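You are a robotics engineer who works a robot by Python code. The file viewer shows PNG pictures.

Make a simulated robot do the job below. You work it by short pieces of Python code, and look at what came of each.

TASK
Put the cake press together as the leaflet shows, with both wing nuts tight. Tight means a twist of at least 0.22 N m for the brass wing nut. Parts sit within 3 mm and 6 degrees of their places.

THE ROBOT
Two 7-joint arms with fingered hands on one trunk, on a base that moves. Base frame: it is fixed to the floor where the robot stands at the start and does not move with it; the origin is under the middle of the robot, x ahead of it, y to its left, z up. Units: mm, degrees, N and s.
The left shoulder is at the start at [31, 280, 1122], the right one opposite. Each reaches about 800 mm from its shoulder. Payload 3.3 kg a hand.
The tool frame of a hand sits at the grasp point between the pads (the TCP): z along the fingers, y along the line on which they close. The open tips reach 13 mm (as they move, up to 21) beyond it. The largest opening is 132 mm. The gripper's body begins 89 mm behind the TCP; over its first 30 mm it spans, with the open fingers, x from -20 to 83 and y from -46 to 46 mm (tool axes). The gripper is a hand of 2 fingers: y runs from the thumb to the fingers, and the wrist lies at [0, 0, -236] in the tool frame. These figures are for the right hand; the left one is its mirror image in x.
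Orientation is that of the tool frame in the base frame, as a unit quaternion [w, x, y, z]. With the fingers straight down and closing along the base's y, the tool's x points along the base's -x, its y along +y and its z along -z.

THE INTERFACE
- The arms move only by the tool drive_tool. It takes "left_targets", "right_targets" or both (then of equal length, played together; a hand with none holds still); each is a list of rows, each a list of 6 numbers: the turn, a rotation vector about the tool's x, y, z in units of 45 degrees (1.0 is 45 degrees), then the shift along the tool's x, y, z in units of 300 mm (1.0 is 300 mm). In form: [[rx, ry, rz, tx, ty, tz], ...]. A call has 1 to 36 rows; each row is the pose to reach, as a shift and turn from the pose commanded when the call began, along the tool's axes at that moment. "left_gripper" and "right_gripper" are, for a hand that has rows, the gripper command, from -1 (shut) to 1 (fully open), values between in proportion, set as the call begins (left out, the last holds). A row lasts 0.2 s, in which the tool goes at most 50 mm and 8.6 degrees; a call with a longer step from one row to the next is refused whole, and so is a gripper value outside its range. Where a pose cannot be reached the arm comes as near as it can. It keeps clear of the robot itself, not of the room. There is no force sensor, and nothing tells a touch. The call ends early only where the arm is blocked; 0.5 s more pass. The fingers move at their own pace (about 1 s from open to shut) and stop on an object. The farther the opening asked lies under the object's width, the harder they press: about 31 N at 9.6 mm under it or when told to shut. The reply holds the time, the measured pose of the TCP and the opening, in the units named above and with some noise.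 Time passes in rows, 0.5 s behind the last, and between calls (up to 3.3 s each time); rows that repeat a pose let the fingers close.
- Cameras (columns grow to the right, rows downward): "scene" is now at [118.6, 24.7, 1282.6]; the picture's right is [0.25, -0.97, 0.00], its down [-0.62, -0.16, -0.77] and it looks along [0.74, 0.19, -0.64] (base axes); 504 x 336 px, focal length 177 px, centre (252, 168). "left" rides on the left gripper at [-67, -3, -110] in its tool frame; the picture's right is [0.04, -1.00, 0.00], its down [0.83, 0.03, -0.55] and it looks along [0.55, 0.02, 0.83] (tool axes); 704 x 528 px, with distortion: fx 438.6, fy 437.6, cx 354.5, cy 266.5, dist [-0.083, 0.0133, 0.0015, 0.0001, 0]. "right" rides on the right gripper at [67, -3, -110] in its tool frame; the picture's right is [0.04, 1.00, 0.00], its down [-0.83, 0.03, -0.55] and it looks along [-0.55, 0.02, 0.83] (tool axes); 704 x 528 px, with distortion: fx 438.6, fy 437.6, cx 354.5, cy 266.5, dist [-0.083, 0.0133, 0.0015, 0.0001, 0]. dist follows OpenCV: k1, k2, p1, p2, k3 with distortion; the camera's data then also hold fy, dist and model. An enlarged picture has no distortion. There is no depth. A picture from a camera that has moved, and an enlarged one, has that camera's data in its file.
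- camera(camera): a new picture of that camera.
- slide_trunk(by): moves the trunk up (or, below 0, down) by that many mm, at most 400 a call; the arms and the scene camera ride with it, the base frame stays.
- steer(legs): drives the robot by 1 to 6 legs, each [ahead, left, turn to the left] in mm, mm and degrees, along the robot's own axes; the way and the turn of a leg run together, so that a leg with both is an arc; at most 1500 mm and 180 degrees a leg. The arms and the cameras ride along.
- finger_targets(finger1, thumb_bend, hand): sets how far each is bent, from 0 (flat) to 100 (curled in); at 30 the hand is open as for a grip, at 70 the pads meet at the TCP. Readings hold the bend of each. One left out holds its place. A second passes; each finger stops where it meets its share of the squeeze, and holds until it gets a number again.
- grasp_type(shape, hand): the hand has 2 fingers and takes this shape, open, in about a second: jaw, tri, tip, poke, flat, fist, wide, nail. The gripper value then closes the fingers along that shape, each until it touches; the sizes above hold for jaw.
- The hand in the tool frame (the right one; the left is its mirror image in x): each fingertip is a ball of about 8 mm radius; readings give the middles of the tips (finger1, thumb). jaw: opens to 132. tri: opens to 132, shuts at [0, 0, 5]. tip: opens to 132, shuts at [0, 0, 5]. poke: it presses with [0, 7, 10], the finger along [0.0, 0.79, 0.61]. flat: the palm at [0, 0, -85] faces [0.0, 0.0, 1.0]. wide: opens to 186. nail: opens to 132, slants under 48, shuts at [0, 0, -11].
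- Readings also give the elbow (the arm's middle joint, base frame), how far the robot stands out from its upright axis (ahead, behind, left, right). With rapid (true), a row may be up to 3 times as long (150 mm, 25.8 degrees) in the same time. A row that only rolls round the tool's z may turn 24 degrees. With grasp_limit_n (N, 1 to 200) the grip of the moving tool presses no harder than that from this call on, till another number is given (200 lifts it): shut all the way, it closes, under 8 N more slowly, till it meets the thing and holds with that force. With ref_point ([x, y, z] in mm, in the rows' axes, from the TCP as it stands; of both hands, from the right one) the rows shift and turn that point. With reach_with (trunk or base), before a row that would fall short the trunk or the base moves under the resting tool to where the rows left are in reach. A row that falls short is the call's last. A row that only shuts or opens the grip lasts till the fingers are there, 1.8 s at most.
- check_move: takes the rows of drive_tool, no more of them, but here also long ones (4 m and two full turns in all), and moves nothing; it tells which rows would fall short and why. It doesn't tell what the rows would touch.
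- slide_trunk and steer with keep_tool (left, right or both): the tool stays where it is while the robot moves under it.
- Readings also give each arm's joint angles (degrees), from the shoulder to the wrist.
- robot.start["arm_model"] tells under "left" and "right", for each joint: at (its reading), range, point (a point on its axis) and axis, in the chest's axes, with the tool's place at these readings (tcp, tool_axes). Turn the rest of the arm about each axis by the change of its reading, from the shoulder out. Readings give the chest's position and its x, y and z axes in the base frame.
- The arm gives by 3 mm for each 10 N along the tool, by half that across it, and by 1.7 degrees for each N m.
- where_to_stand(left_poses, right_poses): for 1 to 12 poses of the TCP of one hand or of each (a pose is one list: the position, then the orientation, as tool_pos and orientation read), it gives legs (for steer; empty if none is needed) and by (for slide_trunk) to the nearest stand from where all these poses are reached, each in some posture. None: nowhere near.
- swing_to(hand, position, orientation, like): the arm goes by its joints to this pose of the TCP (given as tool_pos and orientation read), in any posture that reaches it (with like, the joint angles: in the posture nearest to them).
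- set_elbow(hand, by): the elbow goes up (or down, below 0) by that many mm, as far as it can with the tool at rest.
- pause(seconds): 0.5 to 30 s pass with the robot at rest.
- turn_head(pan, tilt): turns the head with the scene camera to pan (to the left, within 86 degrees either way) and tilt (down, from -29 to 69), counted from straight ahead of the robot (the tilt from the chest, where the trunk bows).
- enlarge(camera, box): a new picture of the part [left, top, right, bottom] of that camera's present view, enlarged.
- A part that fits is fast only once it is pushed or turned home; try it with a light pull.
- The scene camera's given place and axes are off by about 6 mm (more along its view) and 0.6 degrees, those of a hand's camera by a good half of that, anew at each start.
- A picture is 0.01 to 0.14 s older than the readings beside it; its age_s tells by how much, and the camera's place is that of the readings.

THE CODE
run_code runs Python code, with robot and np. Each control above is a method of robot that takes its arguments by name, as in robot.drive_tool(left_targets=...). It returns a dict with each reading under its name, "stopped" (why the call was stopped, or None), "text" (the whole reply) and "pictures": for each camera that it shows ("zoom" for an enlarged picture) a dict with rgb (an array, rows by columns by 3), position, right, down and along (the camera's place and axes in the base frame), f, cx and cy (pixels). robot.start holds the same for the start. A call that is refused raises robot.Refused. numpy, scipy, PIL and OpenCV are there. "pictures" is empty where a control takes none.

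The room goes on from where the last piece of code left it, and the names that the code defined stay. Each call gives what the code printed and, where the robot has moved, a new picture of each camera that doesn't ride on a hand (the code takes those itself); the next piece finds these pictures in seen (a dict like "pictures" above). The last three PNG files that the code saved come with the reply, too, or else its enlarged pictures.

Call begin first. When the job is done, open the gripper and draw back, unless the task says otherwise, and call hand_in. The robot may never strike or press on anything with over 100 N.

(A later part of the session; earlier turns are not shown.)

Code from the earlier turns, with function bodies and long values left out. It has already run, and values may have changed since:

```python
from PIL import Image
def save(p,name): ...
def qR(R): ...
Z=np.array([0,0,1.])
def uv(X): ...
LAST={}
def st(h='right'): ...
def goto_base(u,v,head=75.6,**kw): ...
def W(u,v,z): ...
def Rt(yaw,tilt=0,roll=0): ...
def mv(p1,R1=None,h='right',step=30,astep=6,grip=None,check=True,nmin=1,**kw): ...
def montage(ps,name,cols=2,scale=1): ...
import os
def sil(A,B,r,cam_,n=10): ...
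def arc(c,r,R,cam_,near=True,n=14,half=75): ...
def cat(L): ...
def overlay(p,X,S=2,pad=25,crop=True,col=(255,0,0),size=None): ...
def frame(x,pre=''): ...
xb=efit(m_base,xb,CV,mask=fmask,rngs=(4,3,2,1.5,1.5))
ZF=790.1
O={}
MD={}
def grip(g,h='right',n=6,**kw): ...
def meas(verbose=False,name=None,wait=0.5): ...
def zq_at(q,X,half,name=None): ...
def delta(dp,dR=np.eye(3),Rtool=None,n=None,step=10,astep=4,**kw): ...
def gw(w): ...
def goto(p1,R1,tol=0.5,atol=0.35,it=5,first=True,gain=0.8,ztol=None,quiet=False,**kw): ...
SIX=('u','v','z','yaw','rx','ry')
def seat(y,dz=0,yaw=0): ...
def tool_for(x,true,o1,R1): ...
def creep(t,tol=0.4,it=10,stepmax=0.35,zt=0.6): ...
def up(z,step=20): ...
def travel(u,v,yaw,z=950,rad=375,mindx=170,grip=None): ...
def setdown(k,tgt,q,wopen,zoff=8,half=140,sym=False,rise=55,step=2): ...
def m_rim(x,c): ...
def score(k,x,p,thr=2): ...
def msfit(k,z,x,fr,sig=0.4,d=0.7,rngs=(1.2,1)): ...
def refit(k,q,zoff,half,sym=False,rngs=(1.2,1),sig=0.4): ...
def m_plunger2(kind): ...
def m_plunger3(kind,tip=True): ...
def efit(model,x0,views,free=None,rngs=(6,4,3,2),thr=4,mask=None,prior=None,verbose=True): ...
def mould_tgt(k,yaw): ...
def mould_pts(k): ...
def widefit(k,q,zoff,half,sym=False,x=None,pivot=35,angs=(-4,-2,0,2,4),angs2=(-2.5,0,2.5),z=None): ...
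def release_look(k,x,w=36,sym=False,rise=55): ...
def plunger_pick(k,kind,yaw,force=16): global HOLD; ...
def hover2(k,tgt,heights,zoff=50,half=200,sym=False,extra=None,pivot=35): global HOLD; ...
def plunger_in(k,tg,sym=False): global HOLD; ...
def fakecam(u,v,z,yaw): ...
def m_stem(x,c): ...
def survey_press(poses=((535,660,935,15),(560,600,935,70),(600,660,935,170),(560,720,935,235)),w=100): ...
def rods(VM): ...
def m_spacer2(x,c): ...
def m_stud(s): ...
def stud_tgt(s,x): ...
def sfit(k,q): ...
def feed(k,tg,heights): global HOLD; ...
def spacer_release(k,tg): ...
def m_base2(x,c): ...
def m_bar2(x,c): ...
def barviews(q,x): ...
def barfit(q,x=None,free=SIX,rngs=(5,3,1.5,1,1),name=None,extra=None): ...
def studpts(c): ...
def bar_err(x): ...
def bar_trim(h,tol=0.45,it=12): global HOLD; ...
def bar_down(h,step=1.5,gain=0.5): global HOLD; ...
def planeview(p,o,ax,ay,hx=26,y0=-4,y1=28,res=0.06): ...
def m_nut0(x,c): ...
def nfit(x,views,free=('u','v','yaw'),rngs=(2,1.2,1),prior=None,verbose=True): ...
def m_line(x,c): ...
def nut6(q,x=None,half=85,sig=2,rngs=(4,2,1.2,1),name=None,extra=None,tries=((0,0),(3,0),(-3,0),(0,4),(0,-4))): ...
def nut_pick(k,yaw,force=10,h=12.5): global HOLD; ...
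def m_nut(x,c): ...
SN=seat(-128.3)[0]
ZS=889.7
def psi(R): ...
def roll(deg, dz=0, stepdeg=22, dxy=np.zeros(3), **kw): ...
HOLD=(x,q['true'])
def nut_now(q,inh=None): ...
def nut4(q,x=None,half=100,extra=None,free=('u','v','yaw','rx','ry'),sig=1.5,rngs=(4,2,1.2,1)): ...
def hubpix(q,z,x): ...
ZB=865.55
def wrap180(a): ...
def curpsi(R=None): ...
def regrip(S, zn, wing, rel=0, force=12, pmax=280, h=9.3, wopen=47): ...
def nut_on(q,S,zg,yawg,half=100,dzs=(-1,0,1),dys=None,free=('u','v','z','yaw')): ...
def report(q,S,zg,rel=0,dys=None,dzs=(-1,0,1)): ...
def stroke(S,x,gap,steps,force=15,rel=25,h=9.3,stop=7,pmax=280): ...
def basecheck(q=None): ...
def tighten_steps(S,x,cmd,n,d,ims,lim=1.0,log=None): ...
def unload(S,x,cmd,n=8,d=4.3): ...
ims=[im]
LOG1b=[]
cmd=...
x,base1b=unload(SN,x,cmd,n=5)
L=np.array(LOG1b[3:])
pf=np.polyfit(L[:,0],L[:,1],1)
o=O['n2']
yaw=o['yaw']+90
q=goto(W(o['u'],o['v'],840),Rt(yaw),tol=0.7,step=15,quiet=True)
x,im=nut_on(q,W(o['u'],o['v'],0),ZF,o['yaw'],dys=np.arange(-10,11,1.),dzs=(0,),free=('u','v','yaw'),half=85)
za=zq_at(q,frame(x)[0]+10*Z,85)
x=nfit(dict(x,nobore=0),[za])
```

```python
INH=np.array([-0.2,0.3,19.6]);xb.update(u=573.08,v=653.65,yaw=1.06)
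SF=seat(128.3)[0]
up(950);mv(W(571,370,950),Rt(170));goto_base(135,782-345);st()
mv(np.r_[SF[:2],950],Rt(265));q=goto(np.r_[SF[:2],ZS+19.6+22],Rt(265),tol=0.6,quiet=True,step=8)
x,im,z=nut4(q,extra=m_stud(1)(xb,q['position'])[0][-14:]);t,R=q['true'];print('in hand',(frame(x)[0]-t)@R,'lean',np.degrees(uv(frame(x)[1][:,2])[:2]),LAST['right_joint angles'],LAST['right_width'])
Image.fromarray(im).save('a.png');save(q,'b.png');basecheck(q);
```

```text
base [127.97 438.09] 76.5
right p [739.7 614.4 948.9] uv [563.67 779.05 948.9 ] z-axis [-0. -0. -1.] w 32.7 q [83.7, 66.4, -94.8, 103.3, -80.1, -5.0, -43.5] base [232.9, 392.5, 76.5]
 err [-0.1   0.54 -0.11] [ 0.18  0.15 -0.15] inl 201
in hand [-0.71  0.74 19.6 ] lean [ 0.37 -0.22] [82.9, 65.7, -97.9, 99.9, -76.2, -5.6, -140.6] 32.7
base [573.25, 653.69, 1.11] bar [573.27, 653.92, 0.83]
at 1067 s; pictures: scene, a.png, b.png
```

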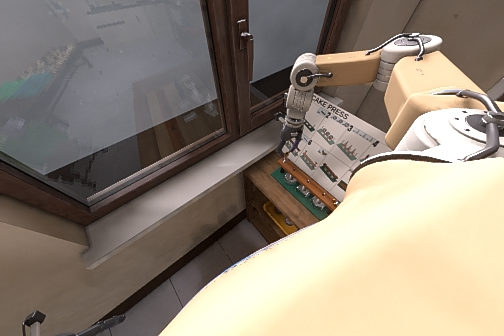

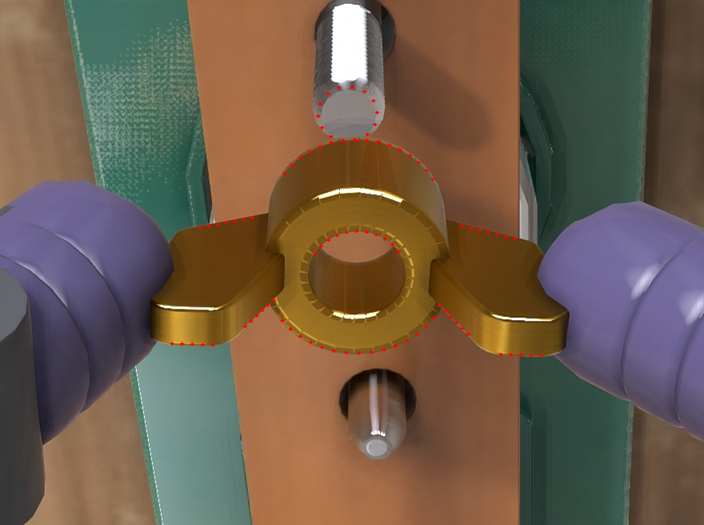

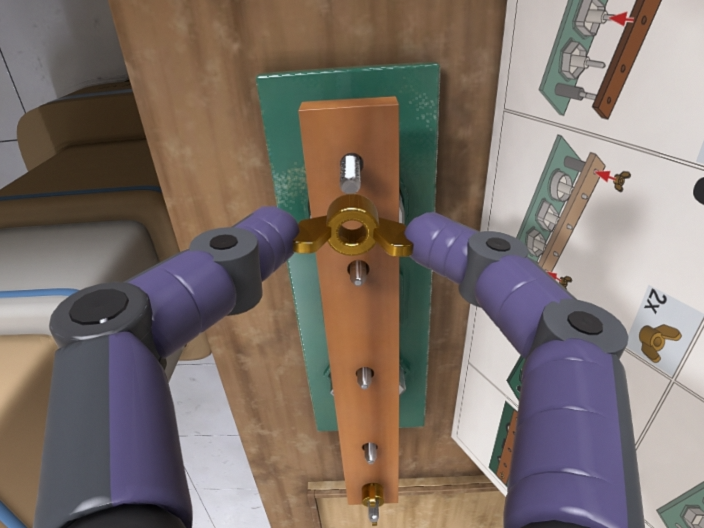

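```python
INH=np.array([-0.55,0.7,19.6]);R_=Rt(265)
t=np.r_[SF[:2],ZS+2]-R_@INH*np.array([0.8,0.8,1]);q=goto(t,R_,step=5,tol=0.5,quiet=True,it=3);q=creep(t)
txy=t.copy();t_=q['true'][0];zc=t_[2];ims=[];p0=None
for d in [2,2,2.5,3,3,3,3,1.5,1.2,1.0,0.8]:
    e=txy-t_;delta(np.r_[e[:2]*0.4,-d],step=1);zc-=d;q=meas()
    t_,R=q['true'];x,im,z=nut4(q);ims.append(im[60:460,100:600]);pp_=hubpix(q,z,x);p0=pp_ if p0 is None else p0
    print('cmd %.2f'%(zc-19.6-ZS),'meas %.2f'%(t_[2]-19.6-ZS),'xy',uv(t_-SF)[:2],'nutpix',pp_,'lean',np.degrees(uv(frame(x)[1][:,2])[:2]),LAST['right_fingertips'],LAST['right_width'])
    if t_[2]-zc>1.2 or pp_[1]-p0[1]>2.2: break
montage(ims[-6:],'a.png',cols=3)
```

```text
err [-0.21  0.69  0.01] [ 0.33  0.03 -0.14] inl 209
 creep 2 [0.02 0.35 0.58]
cmd -0.58 meas -0.29 xy [-0.54  0.6 ] nutpix [351.67 232.88] lean [-0.49 -1.48] [[0.2, 24.2, 4.7], [0.0, -24.4, 3.8]] 32.4
cmd -2.58 meas -1.80 xy [-0.89  1.45] nutpix [351.68 232.99] lean [-0.54 -1.13] [[0.2, 24.2, 4.7], [0.0, -24.4, 3.8]] 32.4
cmd -5.08 meas -4.15 xy [-0.96  0.71] nutpix [351.86 233.43] lean [-0.7   0.64] [[0.2, 24.2, 4.7], [0.0, -24.4, 3.8]] 32.4
cmd -8.08 meas -7.55 xy [-0.2   0.65] nutpix [351.49 233.28] lean [-0.54 -0.16] [[0.2, 24.2, 4.7], [0.0, -24.4, 3.8]] 32.5
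cmd -11.08 meas -10.90 xy [-0.26  0.09] nutpix [351.57 233.08] lean [-0.77 -0.83] [[0.2, 24.2, 4.7], [0.0, -24.4, 3.8]] 32.5
cmd -14.08 meas -13.69 xy [-0.14  0.28] nutpix [351.53 233.08] lean [-0.97 -0.74] [[0.2, 24.2, 4.7], [0.0, -24.4, 3.8]] 32.5
cmd -17.08 meas -16.86 xy [-0.53  0.76] nutpix [351.51 233.53] lean [-0.86  0.48] [[0.2, 24.2, 4.7], [0.0, -24.4, 3.8]] 32.5
cmd -18.58 meas -17.36 xy [-0.64  0.93] nutpix [351.5  233.99] lean [-0.64  1.92] [[0.2, 24.2, 4.7], [0.0, -24.4, 3.8]] 32.5
at 1085 s; pictures: scene, a.png
```

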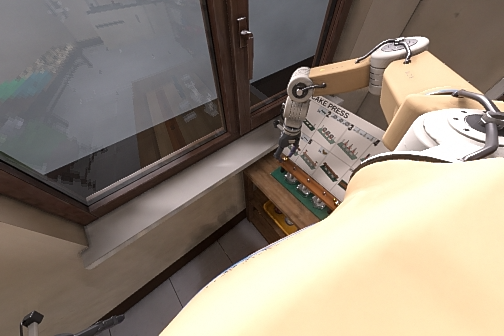

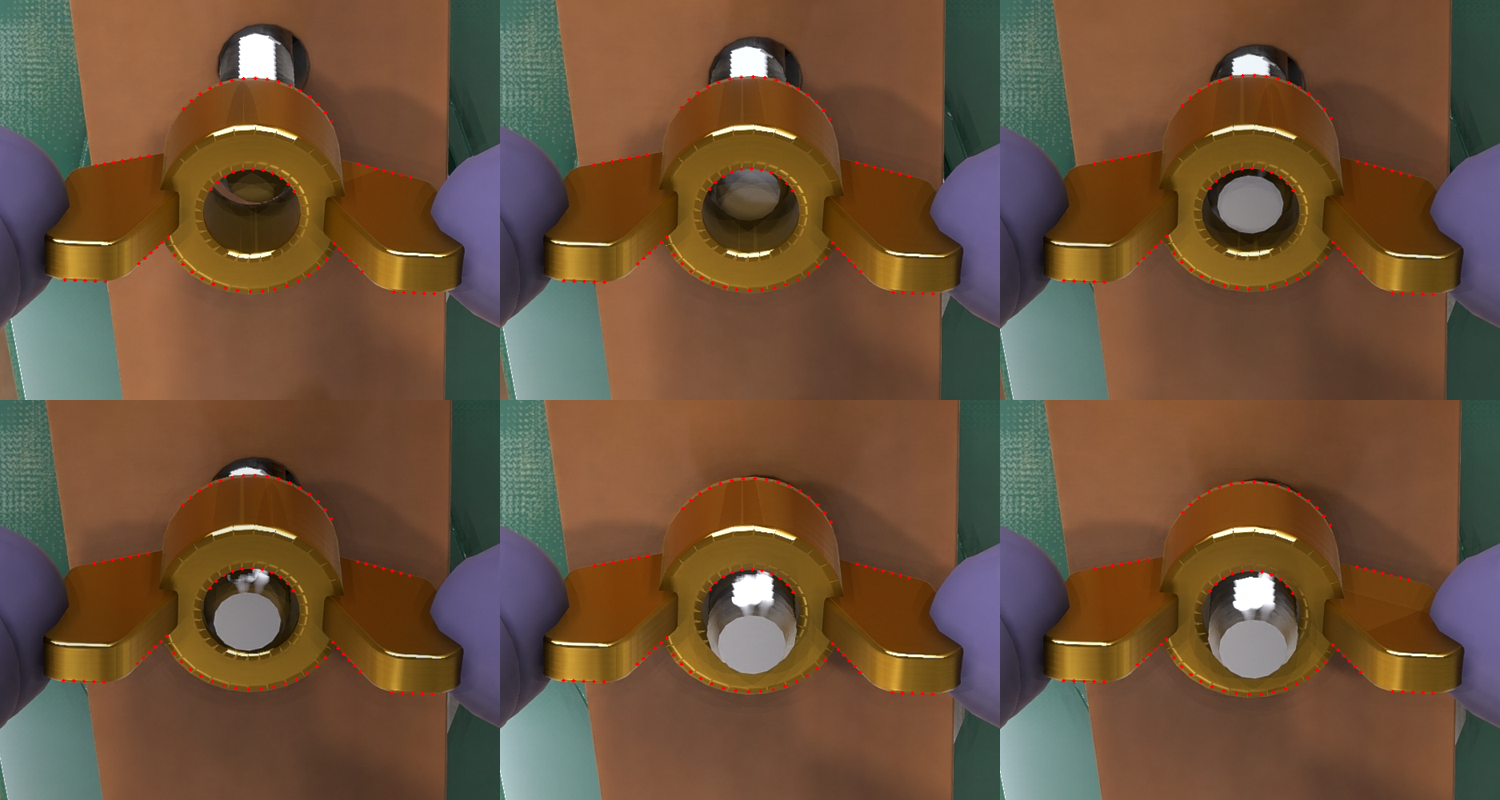

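```python
ims=[]
for d in (1.2,1.0,1.0):
    e=SF-t_;delta(np.r_[e[:2]*0.3,-d],step=0.6);zc-=d;q=meas();t_,R=q['true']
    x,im=report(q,SF,871,rel=90,dys=np.arange(-4,5,2.));print('   cmd %.2f'%(zc-19.6-ZS),'meas %.2f'%(t_[2]-19.6-ZS))
ims.append(im)
for i in range(3):
    roll(95,dz=0.3,stepdeg=15);q=meas();x,im=report(q,SF,x['z']-0.3,rel=90,dys=np.arange(-10,11,2.));ims.append(im)
    if abs(x['rel']-90)>6 or x['score']<0.4: break
montage(ims,'a.png')
```

```text
psi 265.13 tcp [-0.07  0.54] h 24.7 | gap 3.48 wing 175.1 rel 90.0 off [ 0.29 -1.4 ] sc 0.74 w 32.5 [[0.2, 24.2, 4.7], [0.0, -24.4, 3.8]]
   cmd -19.78 meas -19.02
psi 265.13 tcp [-0.29  0.78] h 24.3 | gap 1.63 wing 175.1 rel 89.9 off [ 0.08 -2.01] sc 0.72 w 32.5 [[0.2, 24.2, 4.7], [0.0, -24.4, 3.8]]
   cmd -20.78 meas -19.50
psi 265.13 tcp [-0.23  0.22] h 22.5 | gap 5.14 wing 175.1 rel 90.0 off [0.24 0.05] sc 0.75 w 32.3 [[0.2, 24.2, 4.7], [0.0, -24.4, 3.8]]
   cmd -21.78 meas -21.21
psi 170.35 tcp [-0.17  0.63] h 22.4 | gap 5.18 wing 81.1 rel 90.7 off [ 0.37 -0.28] sc 0.87 w 31.9 [[0.2, 24.2, 4.7], [-0.4, -22.5, 3.6]]
psi 75.04 tcp [0.06 0.38] h 22.1 | gap 3.51 wing 166.1 rel 91.1 off [0.04 0.27] sc 0.70 w 31.2 [[-0.5, 22.5, 4.2], [-0.5, -24.7, 5.2]]
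psi -19.98 tcp [-0.18  0.56] h 21.5 | gap 4.37 wing 71.4 rel 91.4 off [-0.37  0.21] sc 0.76 w 31.1 [[-0.5, 22.5, 4.2], [-0.5, -24.7, 5.2]]
at 1096 s; pictures: scene, a.png
```

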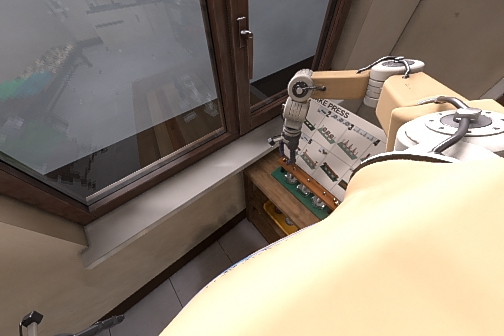

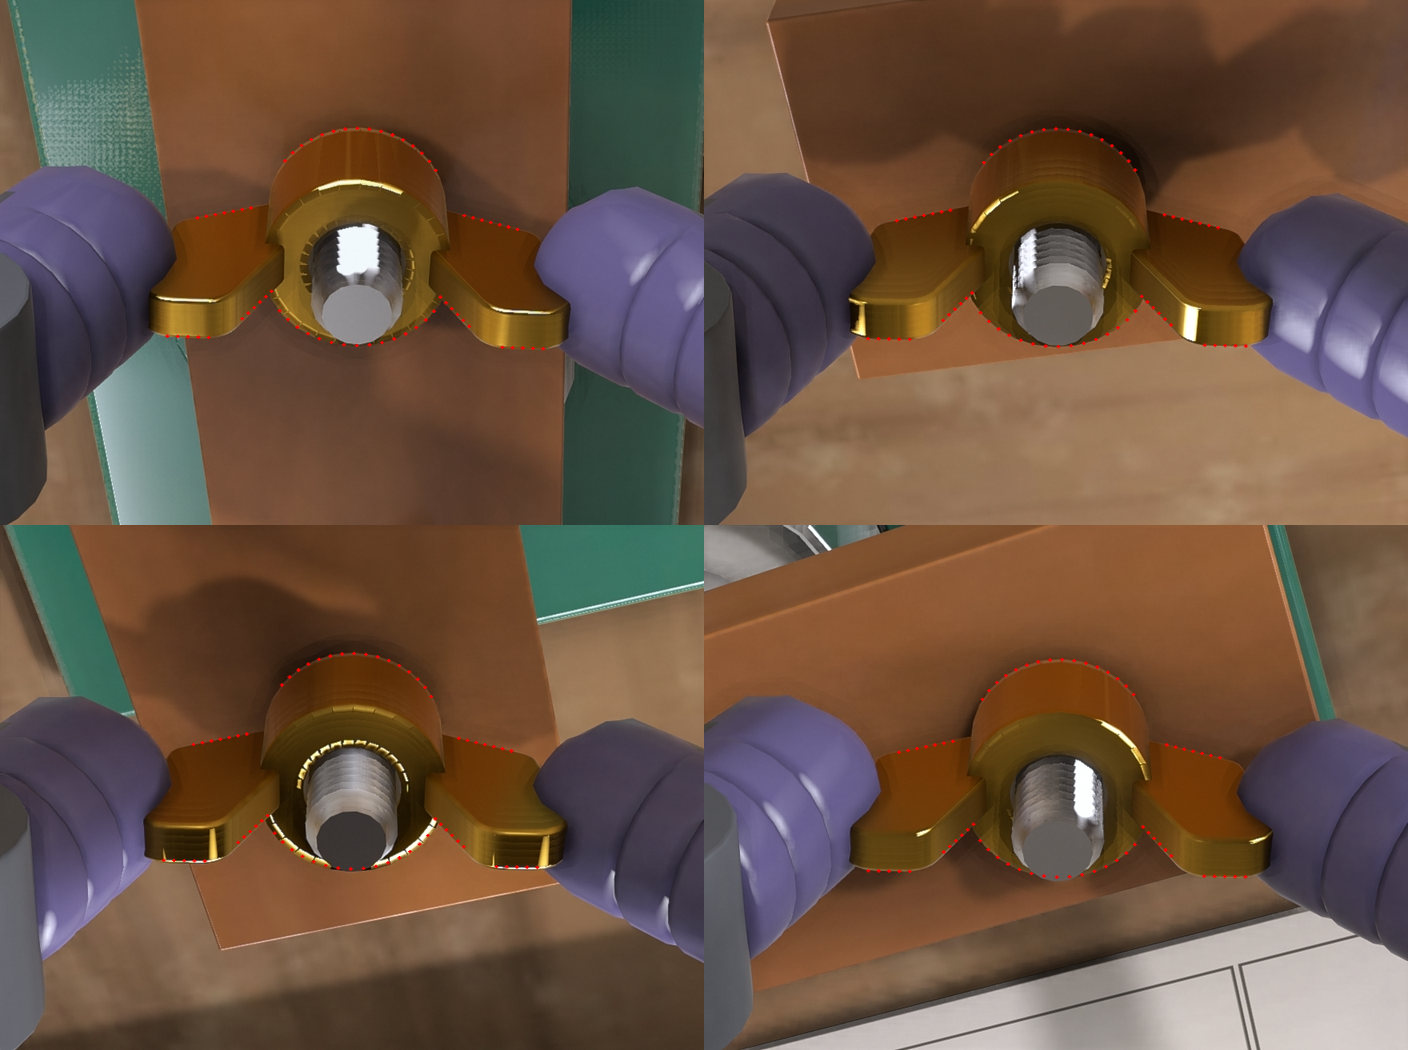

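```python
TOT=283.7
def run(S,x,gap,steps,**kw):
    global TOT
    w0=x['yaw'];x2,gap=stroke(S,x,gap,steps,**kw)
    n=sum(steps);dlt=n+wrap180((w0-x2['yaw'])-n);TOT+=dlt;print('== total %.0f'%TOT);return x2,gap
gap=4.3
x,gap=run(SF,x,gap,[120,120])
x,gap=run(SF,x,gap,[90,90])
x,gap=run(SF,x,gap,[90,90]);basecheck();
```

```text
err [ 0.13 -0.48 -0.45] [0.07 0.29 0.03] inl 189
psi 226.36 tcp [-0.13  0.48] h 17.5 | gap 4.01 wing 71.1 rel 24.8 off [ 0.03 -0.  ] sc 0.75 w 46.5 [[-0.1, 31.2, 5.3], [0.3, -32.2, 4.8]]
psi 106.60 tcp [0.55 0.  ] h 16.9 | gap 3.06 wing 132.8 rel 26.2 off [-0.08  0.02] sc 0.69 w 11.3 [[0.1, 12.5, 4.6], [-0.4, -13.2, 3.3]]
      wrist lag 0.24 j7 14.0
psi -13.37 tcp [-0.17 -0.51] h 16.4 | gap 2.59 wing 13.3 rel 26.7 off [ 0.62 -0.01] sc 0.52 w 11.4 [[0.1, 12.5, 4.6], [-0.4, -13.2, 3.3]]
      wrist lag 0.28 j7 131.6
== total 522
 err [ 0.62 -0.09  0.07] [-0.03 -0.22 -0.39] inl 74
psi 168.72 tcp [-0.62  0.09] h 15.7 | gap 3.30 wing 13.2 rel 24.4 off [ 0.03 -0.1 ] sc 0.74 w 46.5 [[0.2, 30.9, 5.6], [0.4, -31.7, 4.9]]
psi 78.69 tcp [0.32 0.28] h 15.2 | gap 2.61 wing 104.8 rel 26.1 off [-0.15 -0.02] sc 0.62 w 11.5 [[-0.2, 13.0, 5.8], [-0.1, -13.8, 4.0]]
      wrist lag -0.03 j7 40.6
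psi -11.31 tcp [ 0.35 -0.35] h 15.0 | gap 2.82 wing 15.1 rel 26.4 off [-0.31  0.08] sc 0.61 w 11.4 [[-0.2, 13.0, 5.8], [-0.1, -13.8, 4.0]]
      wrist lag -0.03 j7 129.7
== total 700
 err [-0.25  0.35 -0.19] [-0.08 -0.18  0.28] inl 58
psi 169.78 tcp [ 0.25 -0.35] h 15.5 | gap 2.62 wing 14.8 rel 25.0 off [ 0.01 -0.23] sc 0.73 w 47.7 [[0.6, 30.5, 4.8], [1.0, -31.4, 3.8]]
psi 80.04 tcp [-0.18  0.1 ] h 14.5 | gap 2.01 wing 106.7 rel 26.7 off [-0.11  0.01] sc 0.62 w 12.1 [[-0.4, 13.8, 4.6], [-0.2, -13.7, 4.4]]
      wrist lag 0.26 j7 39.6
psi -10.06 tcp [-0.15  0.31] h 14.7 | gap 2.30 wing 16.7 rel 26.8 off [-0.42 -0.04] sc 0.56 w 12.0 [[0.1, 12.7, 4.8], [-0.2, -13.7, 4.4]]
      wrist lag 0.16 j7 128.7
== total 878
base [573.74, 653.67, 1.41] bar [572.97, 653.82, 0.89]
at 1141 s; pictures: scene, a.png
```

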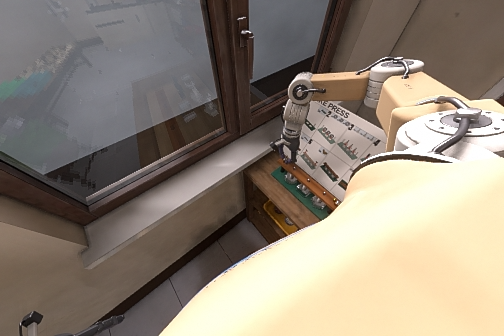

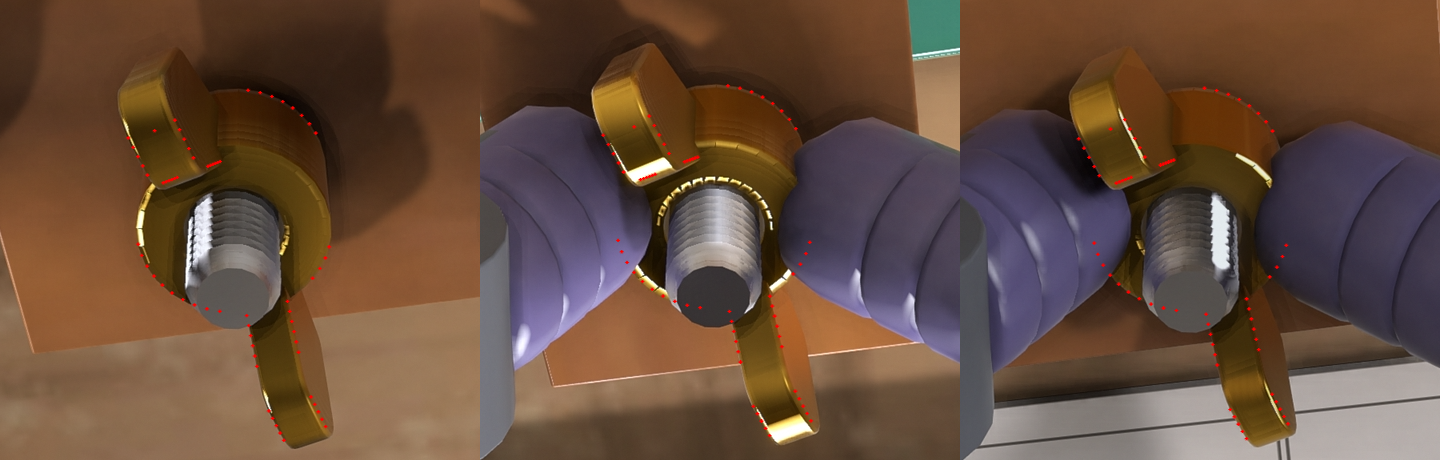

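```python
x,gap=run(SF,x,2.0,[90,90])
x,gap=run(SF,x,1.35,[60,60,60])
x,gap=run(SF,x,0.7,[30]*6,h=9.5,stop=6);basecheck();
```

```text
err [ 0.04  0.06 -0.01] [0.03 0.09 0.14] inl 62
psi 171.56 tcp [-0.04 -0.06] h 14.8 | gap 2.02 wing 16.4 rel 24.9 off [ 0.04 -0.19] sc 0.70 w 47.3 [[0.0, 32.4, 5.3], [-0.3, -32.2, 4.7]]
psi 81.58 tcp [-0.28  0.17] h 14.3 | gap 1.05 wing 108.2 rel 26.7 off [-0.13  0.06] sc 0.63 w 12.3 [[0.5, 14.0, 4.6], [0.0, -14.2, 3.8]]
      wrist lag 0.03 j7 37.6
psi -8.27 tcp [0.21 0.49] h 14.0 | gap 0.24 wing 18.4 rel 26.6 off [0.86 0.01] sc 0.56 w 12.3 [[0.3, 12.2, 5.8], [0.0, -14.2, 3.8]]
      wrist lag 0.18 j7 126.2
== total 1057
 err [0.4  0.13 0.38] [0.1  0.02 0.18] inl 68
psi 173.18 tcp [-0.4  -0.13] h 13.9 | gap 1.40 wing 18.1 rel 24.9 off [ 0.02 -0.26] sc 0.72 w 47.4 [[0.8, 31.9, 5.0], [0.0, -31.9, 3.7]]
psi 112.90 tcp [0.35 0.27] h 13.8 | gap 0.53 wing 139.5 rel 26.6 off [-0.2   0.08] sc 0.65 w 11.6 [[0.7, 13.1, 4.6], [0.4, -13.1, 4.5]]
      wrist lag -0.28 j7 6.3
psi 53.24 tcp [0.55 0.19] h 13.7 | gap 0.71 wing 80.1 rel 26.9 off [-0.17  0.01] sc 0.54 w 11.7 [[0.7, 13.1, 4.6], [0.4, -13.1, 4.5]]
      wrist lag 0.06 j7 65.0
psi -6.88 tcp [ 0.61 -0.03] h 13.7 | gap -0.65 wing 20.0 rel 26.9 off [1.09 0.03] sc 0.60 w 11.5 [[0.7, 13.1, 4.6], [0.4, -13.1, 4.5]]
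      wrist lag -0.06 j7 124.6
== total 1235
 err [0.08 0.36 0.2 ] [ 0.09 -0.09 -0.07] inl 53
psi 175.10 tcp [-0.08 -0.36] h 14.3 | gap 0.65 wing 19.8 rel 24.7 off [ 0.   -0.12] sc 0.71 w 47.1 [[-0.4, 32.3, 5.1], [0.0, -32.0, 4.5]]
psi 145.20 tcp [-0.02  0.  ] h 14.2 | gap -0.26 wing 171.5 rel 26.3 off [-0.3   0.02] sc 0.53 w 11.6 [[-0.4, 12.7, 5.8], [-0.1, -12.4, 4.4]]
      wrist lag 0.09 j7 -25.0
psi 114.92 tcp [-0.17 -0.01] h 14.2 | gap -0.32 wing 141.2 rel 26.3 off [-0.24  0.02] sc 0.63 w 11.6 [[-0.4, 12.7, 5.8], [-0.1, -12.4, 4.4]]
      wrist lag -0.19 j7 4.6
psi 84.95 tcp [-0.14  0.06] h 14.2 | gap -0.69 wing 111.3 rel 26.4 off [-0.17  0.37] sc 0.63 w 12.0 [[-0.4, 12.7, 5.8], [-0.1, -12.4, 4.4]]
      wrist lag -0.15 j7 34.6
psi 55.20 tcp [0.11 0.15] h 14.0 | gap 0.28 wing 81.8 rel 26.6 off [ 0.01 -0.03] sc 0.54 w 12.0 [[-0.4, 12.7, 5.8], [-0.4, -14.4, 3.9]]
      wrist lag 0.09 j7 63.5
psi 25.01 tcp [0.14 0.04] h 14.0 | gap -0.78 wing 52.1 rel 27.1 off [0.21 0.16] sc 0.59 w 12.0 [[-0.4, 12.7, 5.8], [0.1, -12.6, 4.1]]
      wrist lag -0.09 j7 93.2
psi -4.99 tcp [-0.01  0.1 ] h 13.9 | gap 0.18 wing 22.5 rel 27.5 off [-0.03  0.12] sc 0.54 w 11.9 [[-0.4, 12.7, 5.8], [0.1, -12.6, 4.1]]
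      wrist lag -0.09 j7 123.7
== total 1413
base [574.13, 653.82, 1.53] bar [573.11, 653.92, 0.93]
at 1188 s; pictures: scene, a.png
```

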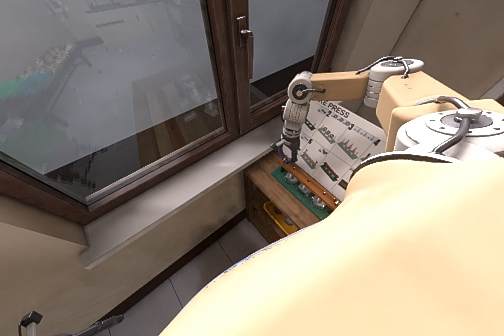

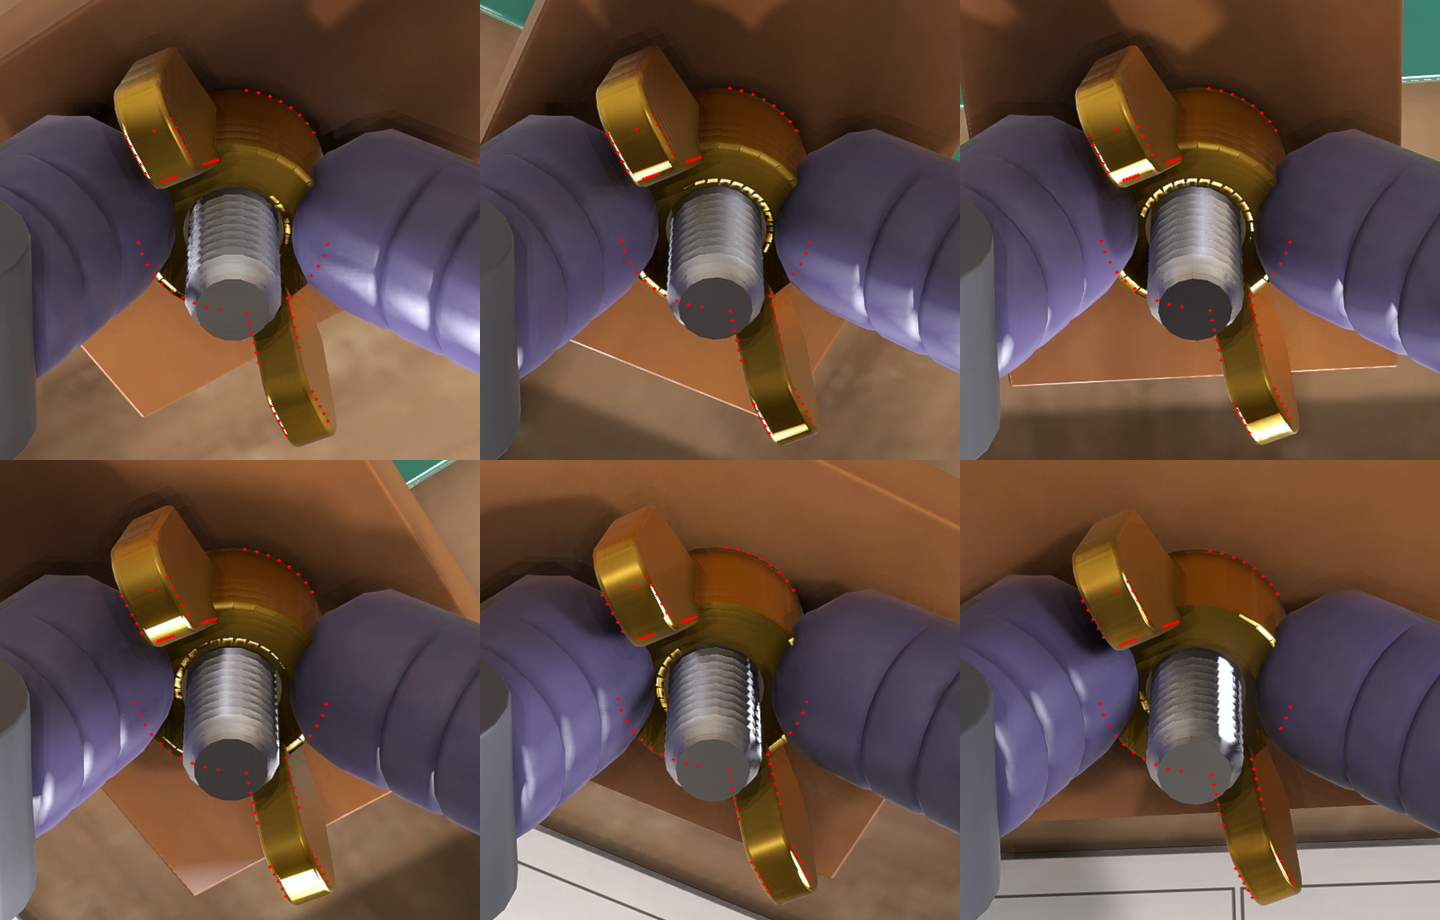

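```python
x,im=regrip(SF,ZB,x['yaw'],rel=25,force=15,h=9.5,pmax=200);ims=[im];cmd=x['psi'];LOG2=[]
x,cmd=tighten_steps(SF,x,cmd,10,9,ims,lim=0.9,log=LOG2)
```

```text
err [ 0.11 -0.05 -0.16] [ 0.1   0.14 -0.  ] inl 63
psi 177.46 tcp [-0.11  0.05] h 14.7 | gap -1.79 wing 22.2 rel 24.7 off [-1.39 -0.38] sc 0.62 w 45.6 [[0.1, 30.9, 4.4], [-0.5, -32.5, 5.4]]
psi 168.4 wing 195.8 rel 27.4 lag vis -0.01 fk -0.10 read 0.06 bar 0.82 tcp [-0.07  0.88] h 14.1 w 11.9 sc 0.52
psi 159.4 wing 188.6 rel 29.2 lag vis -0.03 fk 0.02 read 0.03 bar 0.74 tcp [-0.01  0.87] h 14.0 w 11.8 sc 0.62
psi 150.3 wing 180.3 rel 30.0 lag vis -0.13 fk -0.14 read -0.11 bar 0.72 tcp [0.25 0.72] h 14.0 w 11.8 sc 0.62
psi 141.5 wing 172.7 rel 31.2 lag vis 0.04 fk 0.01 read 0.12 bar 0.71 tcp [0.57 0.78] h 14.4 w 11.9 sc 0.63
psi 132.5 wing 164.0 rel 31.5 lag vis 0.09 fk 0.06 read 0.19 bar 2.21 tcp [0.66 0.8 ] h 14.1 w 11.9 sc 0.60
psi 123.7 wing 156.5 rel 32.7 lag vis 0.29 fk 0.31 read 0.32 bar 0.55 tcp [0.72 0.54] h 14.3 w 11.9 sc 0.60
psi 114.6 wing 148.9 rel 34.2 lag vis 0.16 fk 0.31 read 0.17 bar 0.57 tcp [0.91 0.64] h 14.4 w 11.8 sc 0.62
psi 105.5 wing 144.7 rel 39.2 lag vis 0.04 fk 0.07 read 0.08 bar 0.39 tcp [0.88 0.18] h 14.4 w 11.9 sc 0.63
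psi 96.3 wing 144.7 rel 48.4 lag vis -0.19 fk -0.20 read -0.09 bar 0.73 tcp [0.2  2.23] h 14.6 w 11.7 sc 0.54
psi 87.6 wing 144.6 rel 57.0 lag vis 0.13 fk 0.14 read 0.20 bar 0.59 tcp [0.78 0.84] h 14.4 w 11.7 sc 0.59
at 1210 s; pictures: scene, a.png
```

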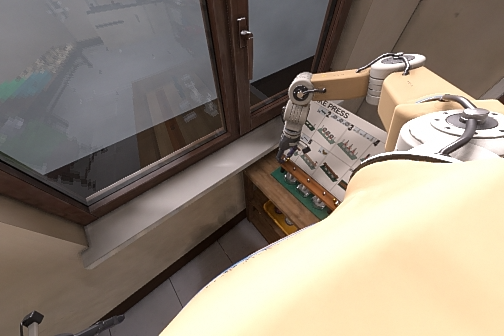

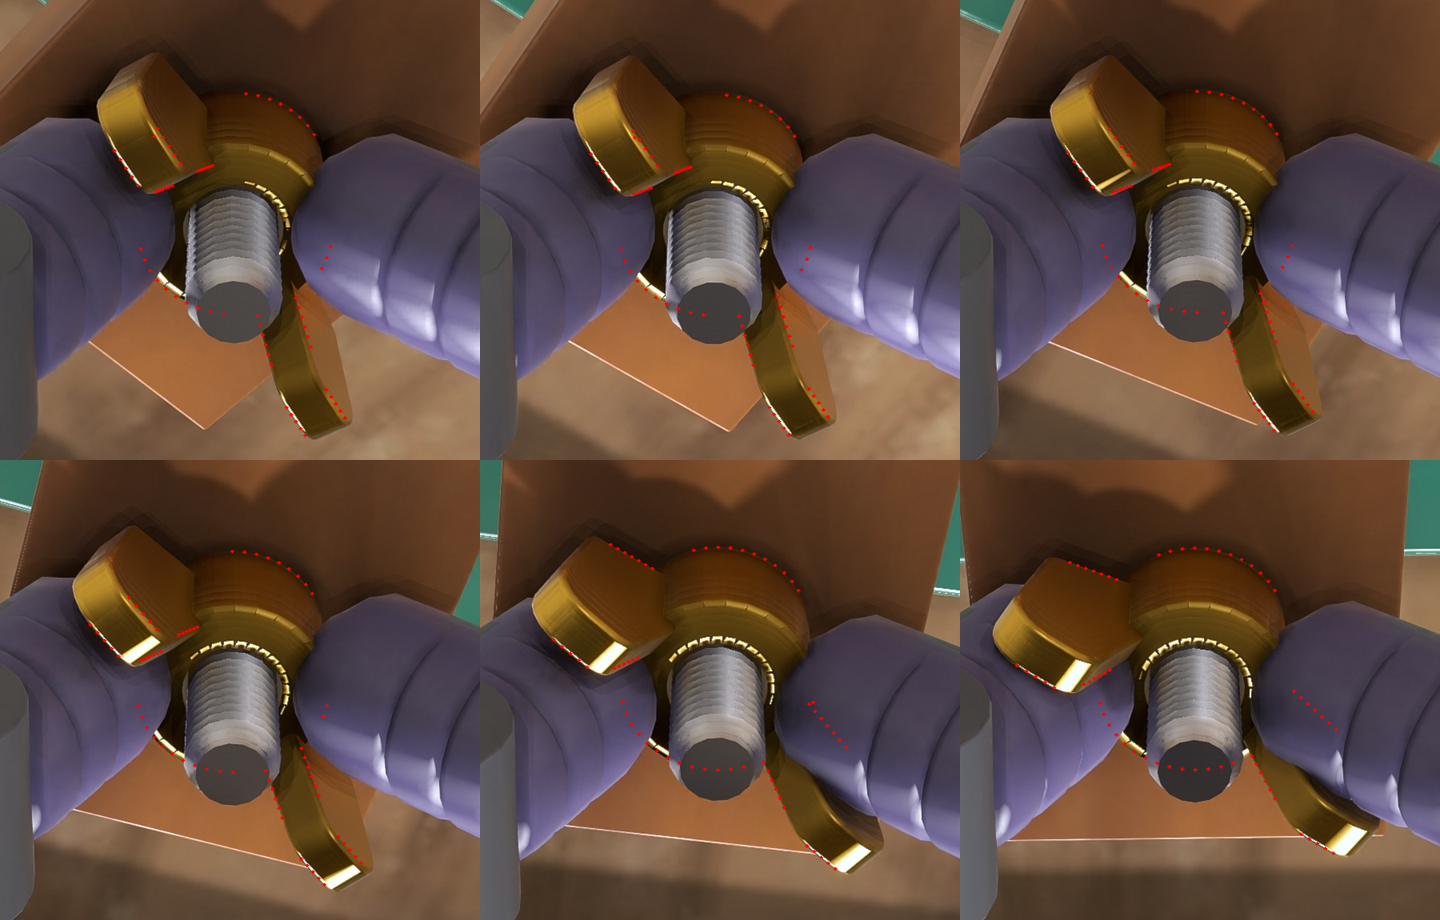

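```python
print(grip(-1,grasp_limit_n=24,n=4))
ims=[];LOG2=[]
for i in range(17):
    left=wrap180(x['yaw']-91)
    if left<1.2: break
    x,cmd=tighten_steps(SF,x,cmd,1,min(4.3,left),ims,lim=1.2,log=LOG2)
    if LOG2[-1][1]>1.2: break
```

```text
(11.7, [[-0.4, 13.2, 3.7], [-0.1, -12.8, 5.3]], [67.0, 67.0])
psi 83.4 wing 144.2 rel 60.8 lag vis 0.22 fk 0.21 read 0.31 bar 0.86 tcp [0.8  0.33] h 14.2 w 10.9 sc 0.48
psi 79.0 wing 140.0 rel 61.1 lag vis 0.13 fk 0.19 read 0.12 bar 0.75 tcp [0.69 0.32] h 14.2 w 10.8 sc 0.54
psi 74.8 wing 136.3 rel 61.5 lag vis 0.21 fk 0.21 read 0.25 bar 0.78 tcp [0.42 0.32] h 14.2 w 10.7 sc 0.59
psi 70.8 wing 132.6 rel 61.8 lag vis 0.49 fk 0.44 read 0.60 bar 0.82 tcp [0.9  0.21] h 14.1 w 10.7 sc 0.49
psi 66.4 wing 128.4 rel 62.1 lag vis 0.40 fk 0.42 read 0.39 bar 0.82 tcp [0.75 0.09] h 14.2 w 10.8 sc 0.44
psi 62.2 wing 125.6 rel 63.4 lag vis 0.51 fk 0.51 read 0.54 bar 1.74 tcp [0.67 0.02] h 14.2 w 10.8 sc 0.37
psi 57.8 wing 118.3 rel 60.6 lag vis 0.41 fk 0.40 read 0.47 bar 0.67 tcp [0.4  0.03] h 14.2 w 10.7 sc 0.35
psi 53.6 wing 116.2 rel 62.5 lag vis 0.57 fk 0.67 read 0.60 bar 0.69 tcp [0.48 0.  ] h 14.1 w 10.7 sc 0.45
psi 49.1 wing 111.9 rel 62.7 lag vis 0.38 fk 0.43 read 0.44 bar 0.71 tcp [ 0.64 -0.08] h 14.1 w 10.7 sc 0.48
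psi 45.2 wing 108.1 rel 63.0 lag vis 0.69 fk 0.72 read 0.79 bar 0.71 tcp [ 0.57 -0.1 ] h 14.2 w 10.7 sc 0.48
psi 40.8 wing 103.9 rel 63.1 lag vis 0.66 fk 0.68 read 0.73 bar 0.68 tcp [ 0.73 -0.24] h 14.1 w 10.4 sc 0.50
psi 36.6 wing 99.6 rel 63.0 lag vis 0.74 fk 0.67 read 0.69 bar 0.71 tcp [ 0.53 -0.34] h 14.1 w 10.4 sc 0.46
psi 32.1 wing 95.3 rel 63.2 lag vis 0.55 fk 0.61 read 0.45 bar 0.68 tcp [ 0.56 -0.28] h 14.1 w 10.3 sc 0.48
psi 28.0 wing 91.6 rel 63.6 lag vis 0.70 fk 0.72 read 0.76 bar 0.93 tcp [ 0.55 -0.32] h 14.1 w 10.3 sc 0.46
at 1229 s; pictures: scene, a.png
```

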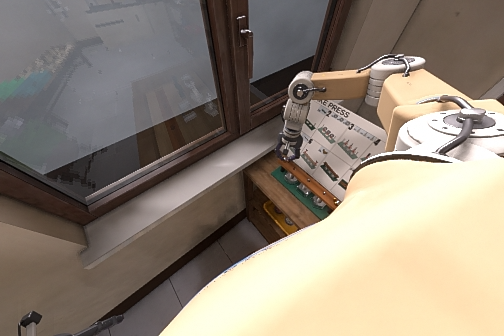

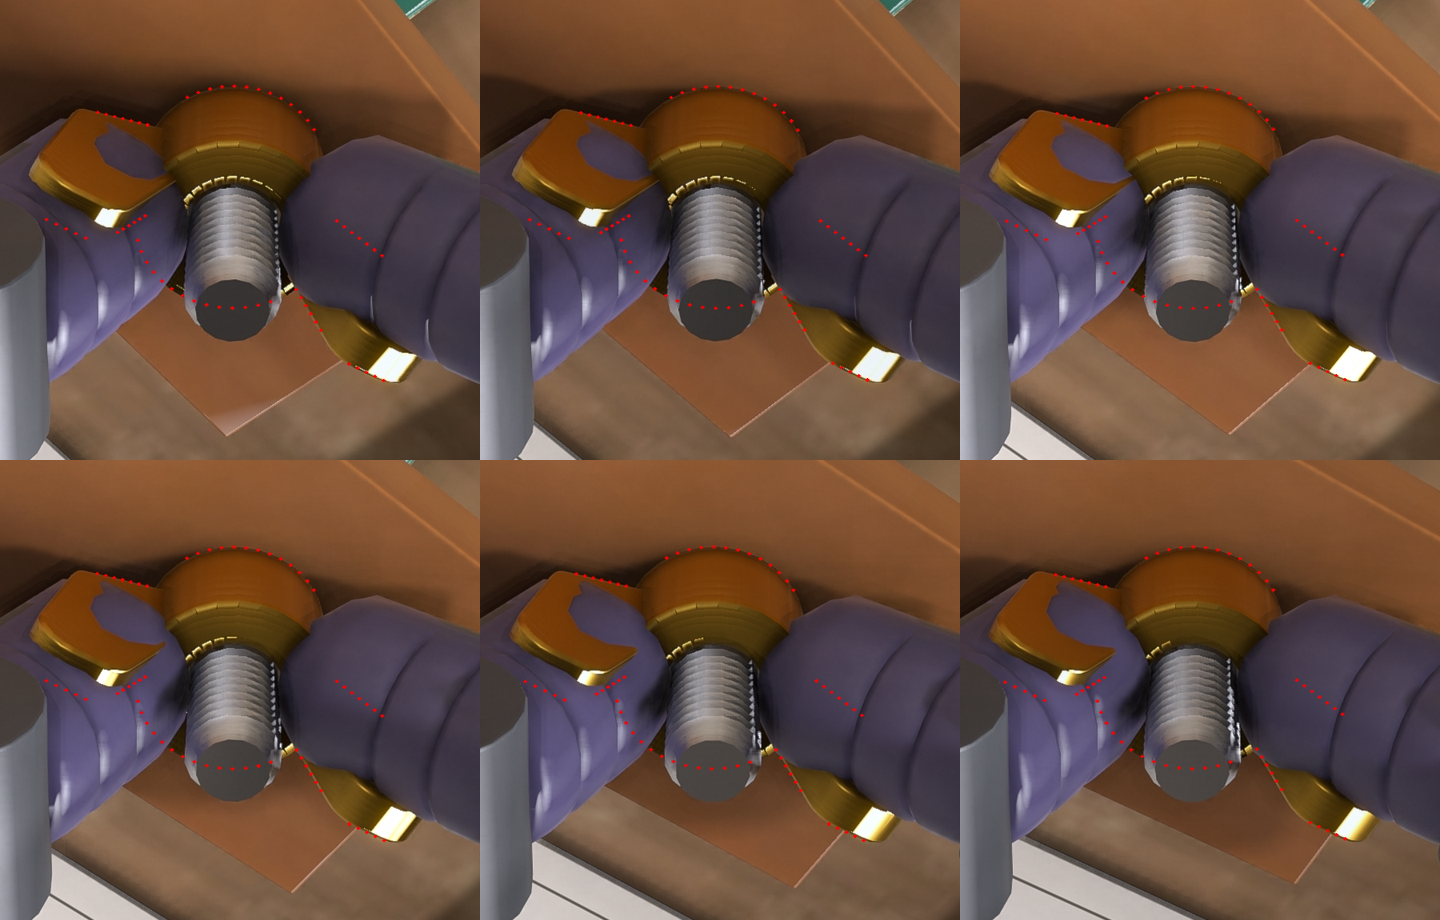

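```python
x,base2=unload(SF,x,cmd,n=7);NUT2=x
L=np.array(LOG2);pf=np.polyfit(L[:,0],L[:,1],1);print('end torque %.2f'%((np.polyval(pf,L[-1,0])-base2)/1.7),'slope',pf[0]/1.7)
delta(15*Z,step=8);up(955);goto_base(135,340)
VM=survey_press(((535,660,955,15),(560,600,955,70),(600,660,955,170),(560,720,955,235)),w=110)
b=efit(MD['bar'],O['bar'],VM,free=list(SIX),rngs=(3,1.5,1));print(bar_err(b))
xb2=efit(m_base2,xb,VM,free=['u','v','yaw'],rngs=(3,1.5,1))
for k in('s1','s2'): pass
montage(VM,'b.png')
```

```text
lag on release 0.04
free lag [-0.19 -0.09  0.02 -0.09 -0.12  0.05 -0.1 ] mean -0.08
psi -2.90 tcp [0.31 0.13] h 14.8 | gap -0.18 wing 92.0 rel 94.9 off [-0.05  0.07] sc 0.65 w 48.4 [[-0.1, 31.5, 4.9], [0.3, -32.5, 4.8]]
end torque 0.47 slope -0.005643484534260935
base [137.4  343.46] 75.0
{'u': 573.26, 'v': 653.83, 'z': 851.26, 'yaw': 0.81, 'rx': -0.01, 'ry': 0.05} n 679 med 0.28
(array([ 0.38, -0.17]), array([-0.74, -0.19]))
{'u': 573.15, 'v': 653.54, 'yaw': 1.07} n 274 med 0.31
at 1259 s; pictures: scene, a.png, b.png
```

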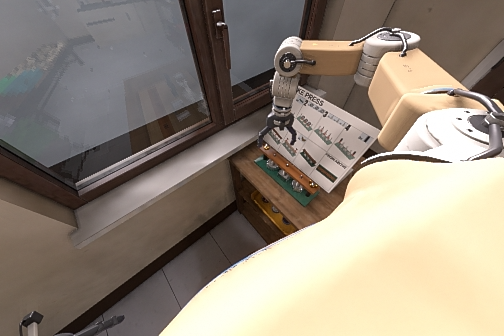

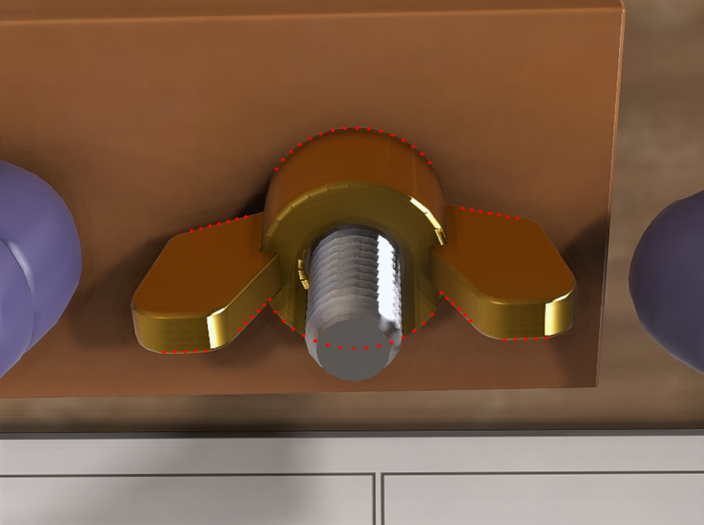

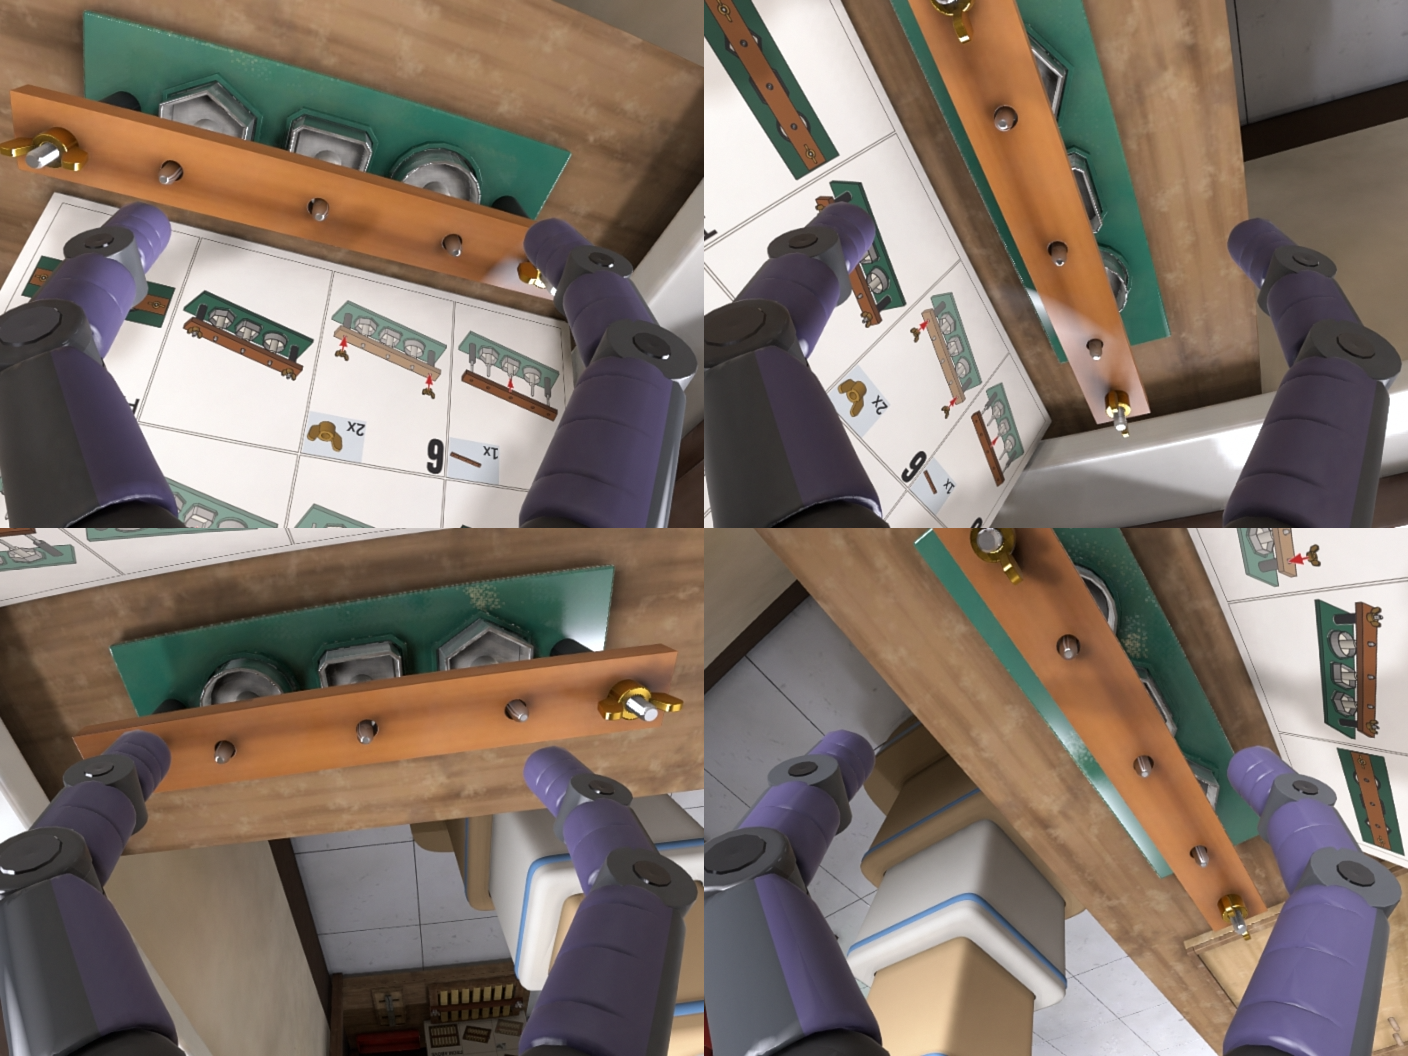

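```python
mv(W(540,680,960),Rt(100),grip=1);mv(W(470,660,930),Rt(15,10));q=meas(True)
mv(W(450,655,885),Rt(12,18),step=15);q=meas(True);save(q,'a.png')
ims=[]
for S,n in((SN,'near'),(SF,'far')):
    x,im=nut_on(q,S,ZB-0.2,91,half=60,dzs=(0,),dys=np.arange(-20,21,2.),free=('u','v','yaw'));print(n,round(x['yaw'],1),x['score']);ims.append(im[::-1,::-1])
z=zq_at(q,W(573,654,830),230);Image.fromarray(z['rgb'][::-1,::-1]).resize((1056,792)).save('a.png');montage(ims,'b.png')
for k,y in(('ph',-74.15),('ps',0),('pr',74.15)):
    def m_c(x,c):
        o,R=frame(x);T=lambda P:np.array(P,float)@R.T+o
        return cat([sil(T([0,0,26]),T([0,0,40]),x['rc'],c,6),sil(T([0,0,76]),T([0,0,78]),x['r'],c,3),arc(T([0,0,x['H']]),x['rt'],R,c,False,7,60)])
    x=efit(m_c,O[k],VM+[q],free=['u','v','z'],rngs=(2,1.2,1),verbose=False);print(k,uv(frame(x)[0]-seat(y)[0]))
```

```text
loc 396 / 469 [-0.03  0.03 -0.01  0.47 -0.11  0.89]
loc 285 / 363 [ 0.05 -0.01 -0.02 -0.35 -0.39 -0.05]
near 94.5 0.2808775763140675
far 95.4 0.5759370734742537
ph [ 0.25 -0.08  0.06]
ps [-0.35  1.36 -0.03]
pr [ 0.26 -0.    0.09]
at 1270 s; pictures: scene, a.png, b.png
```

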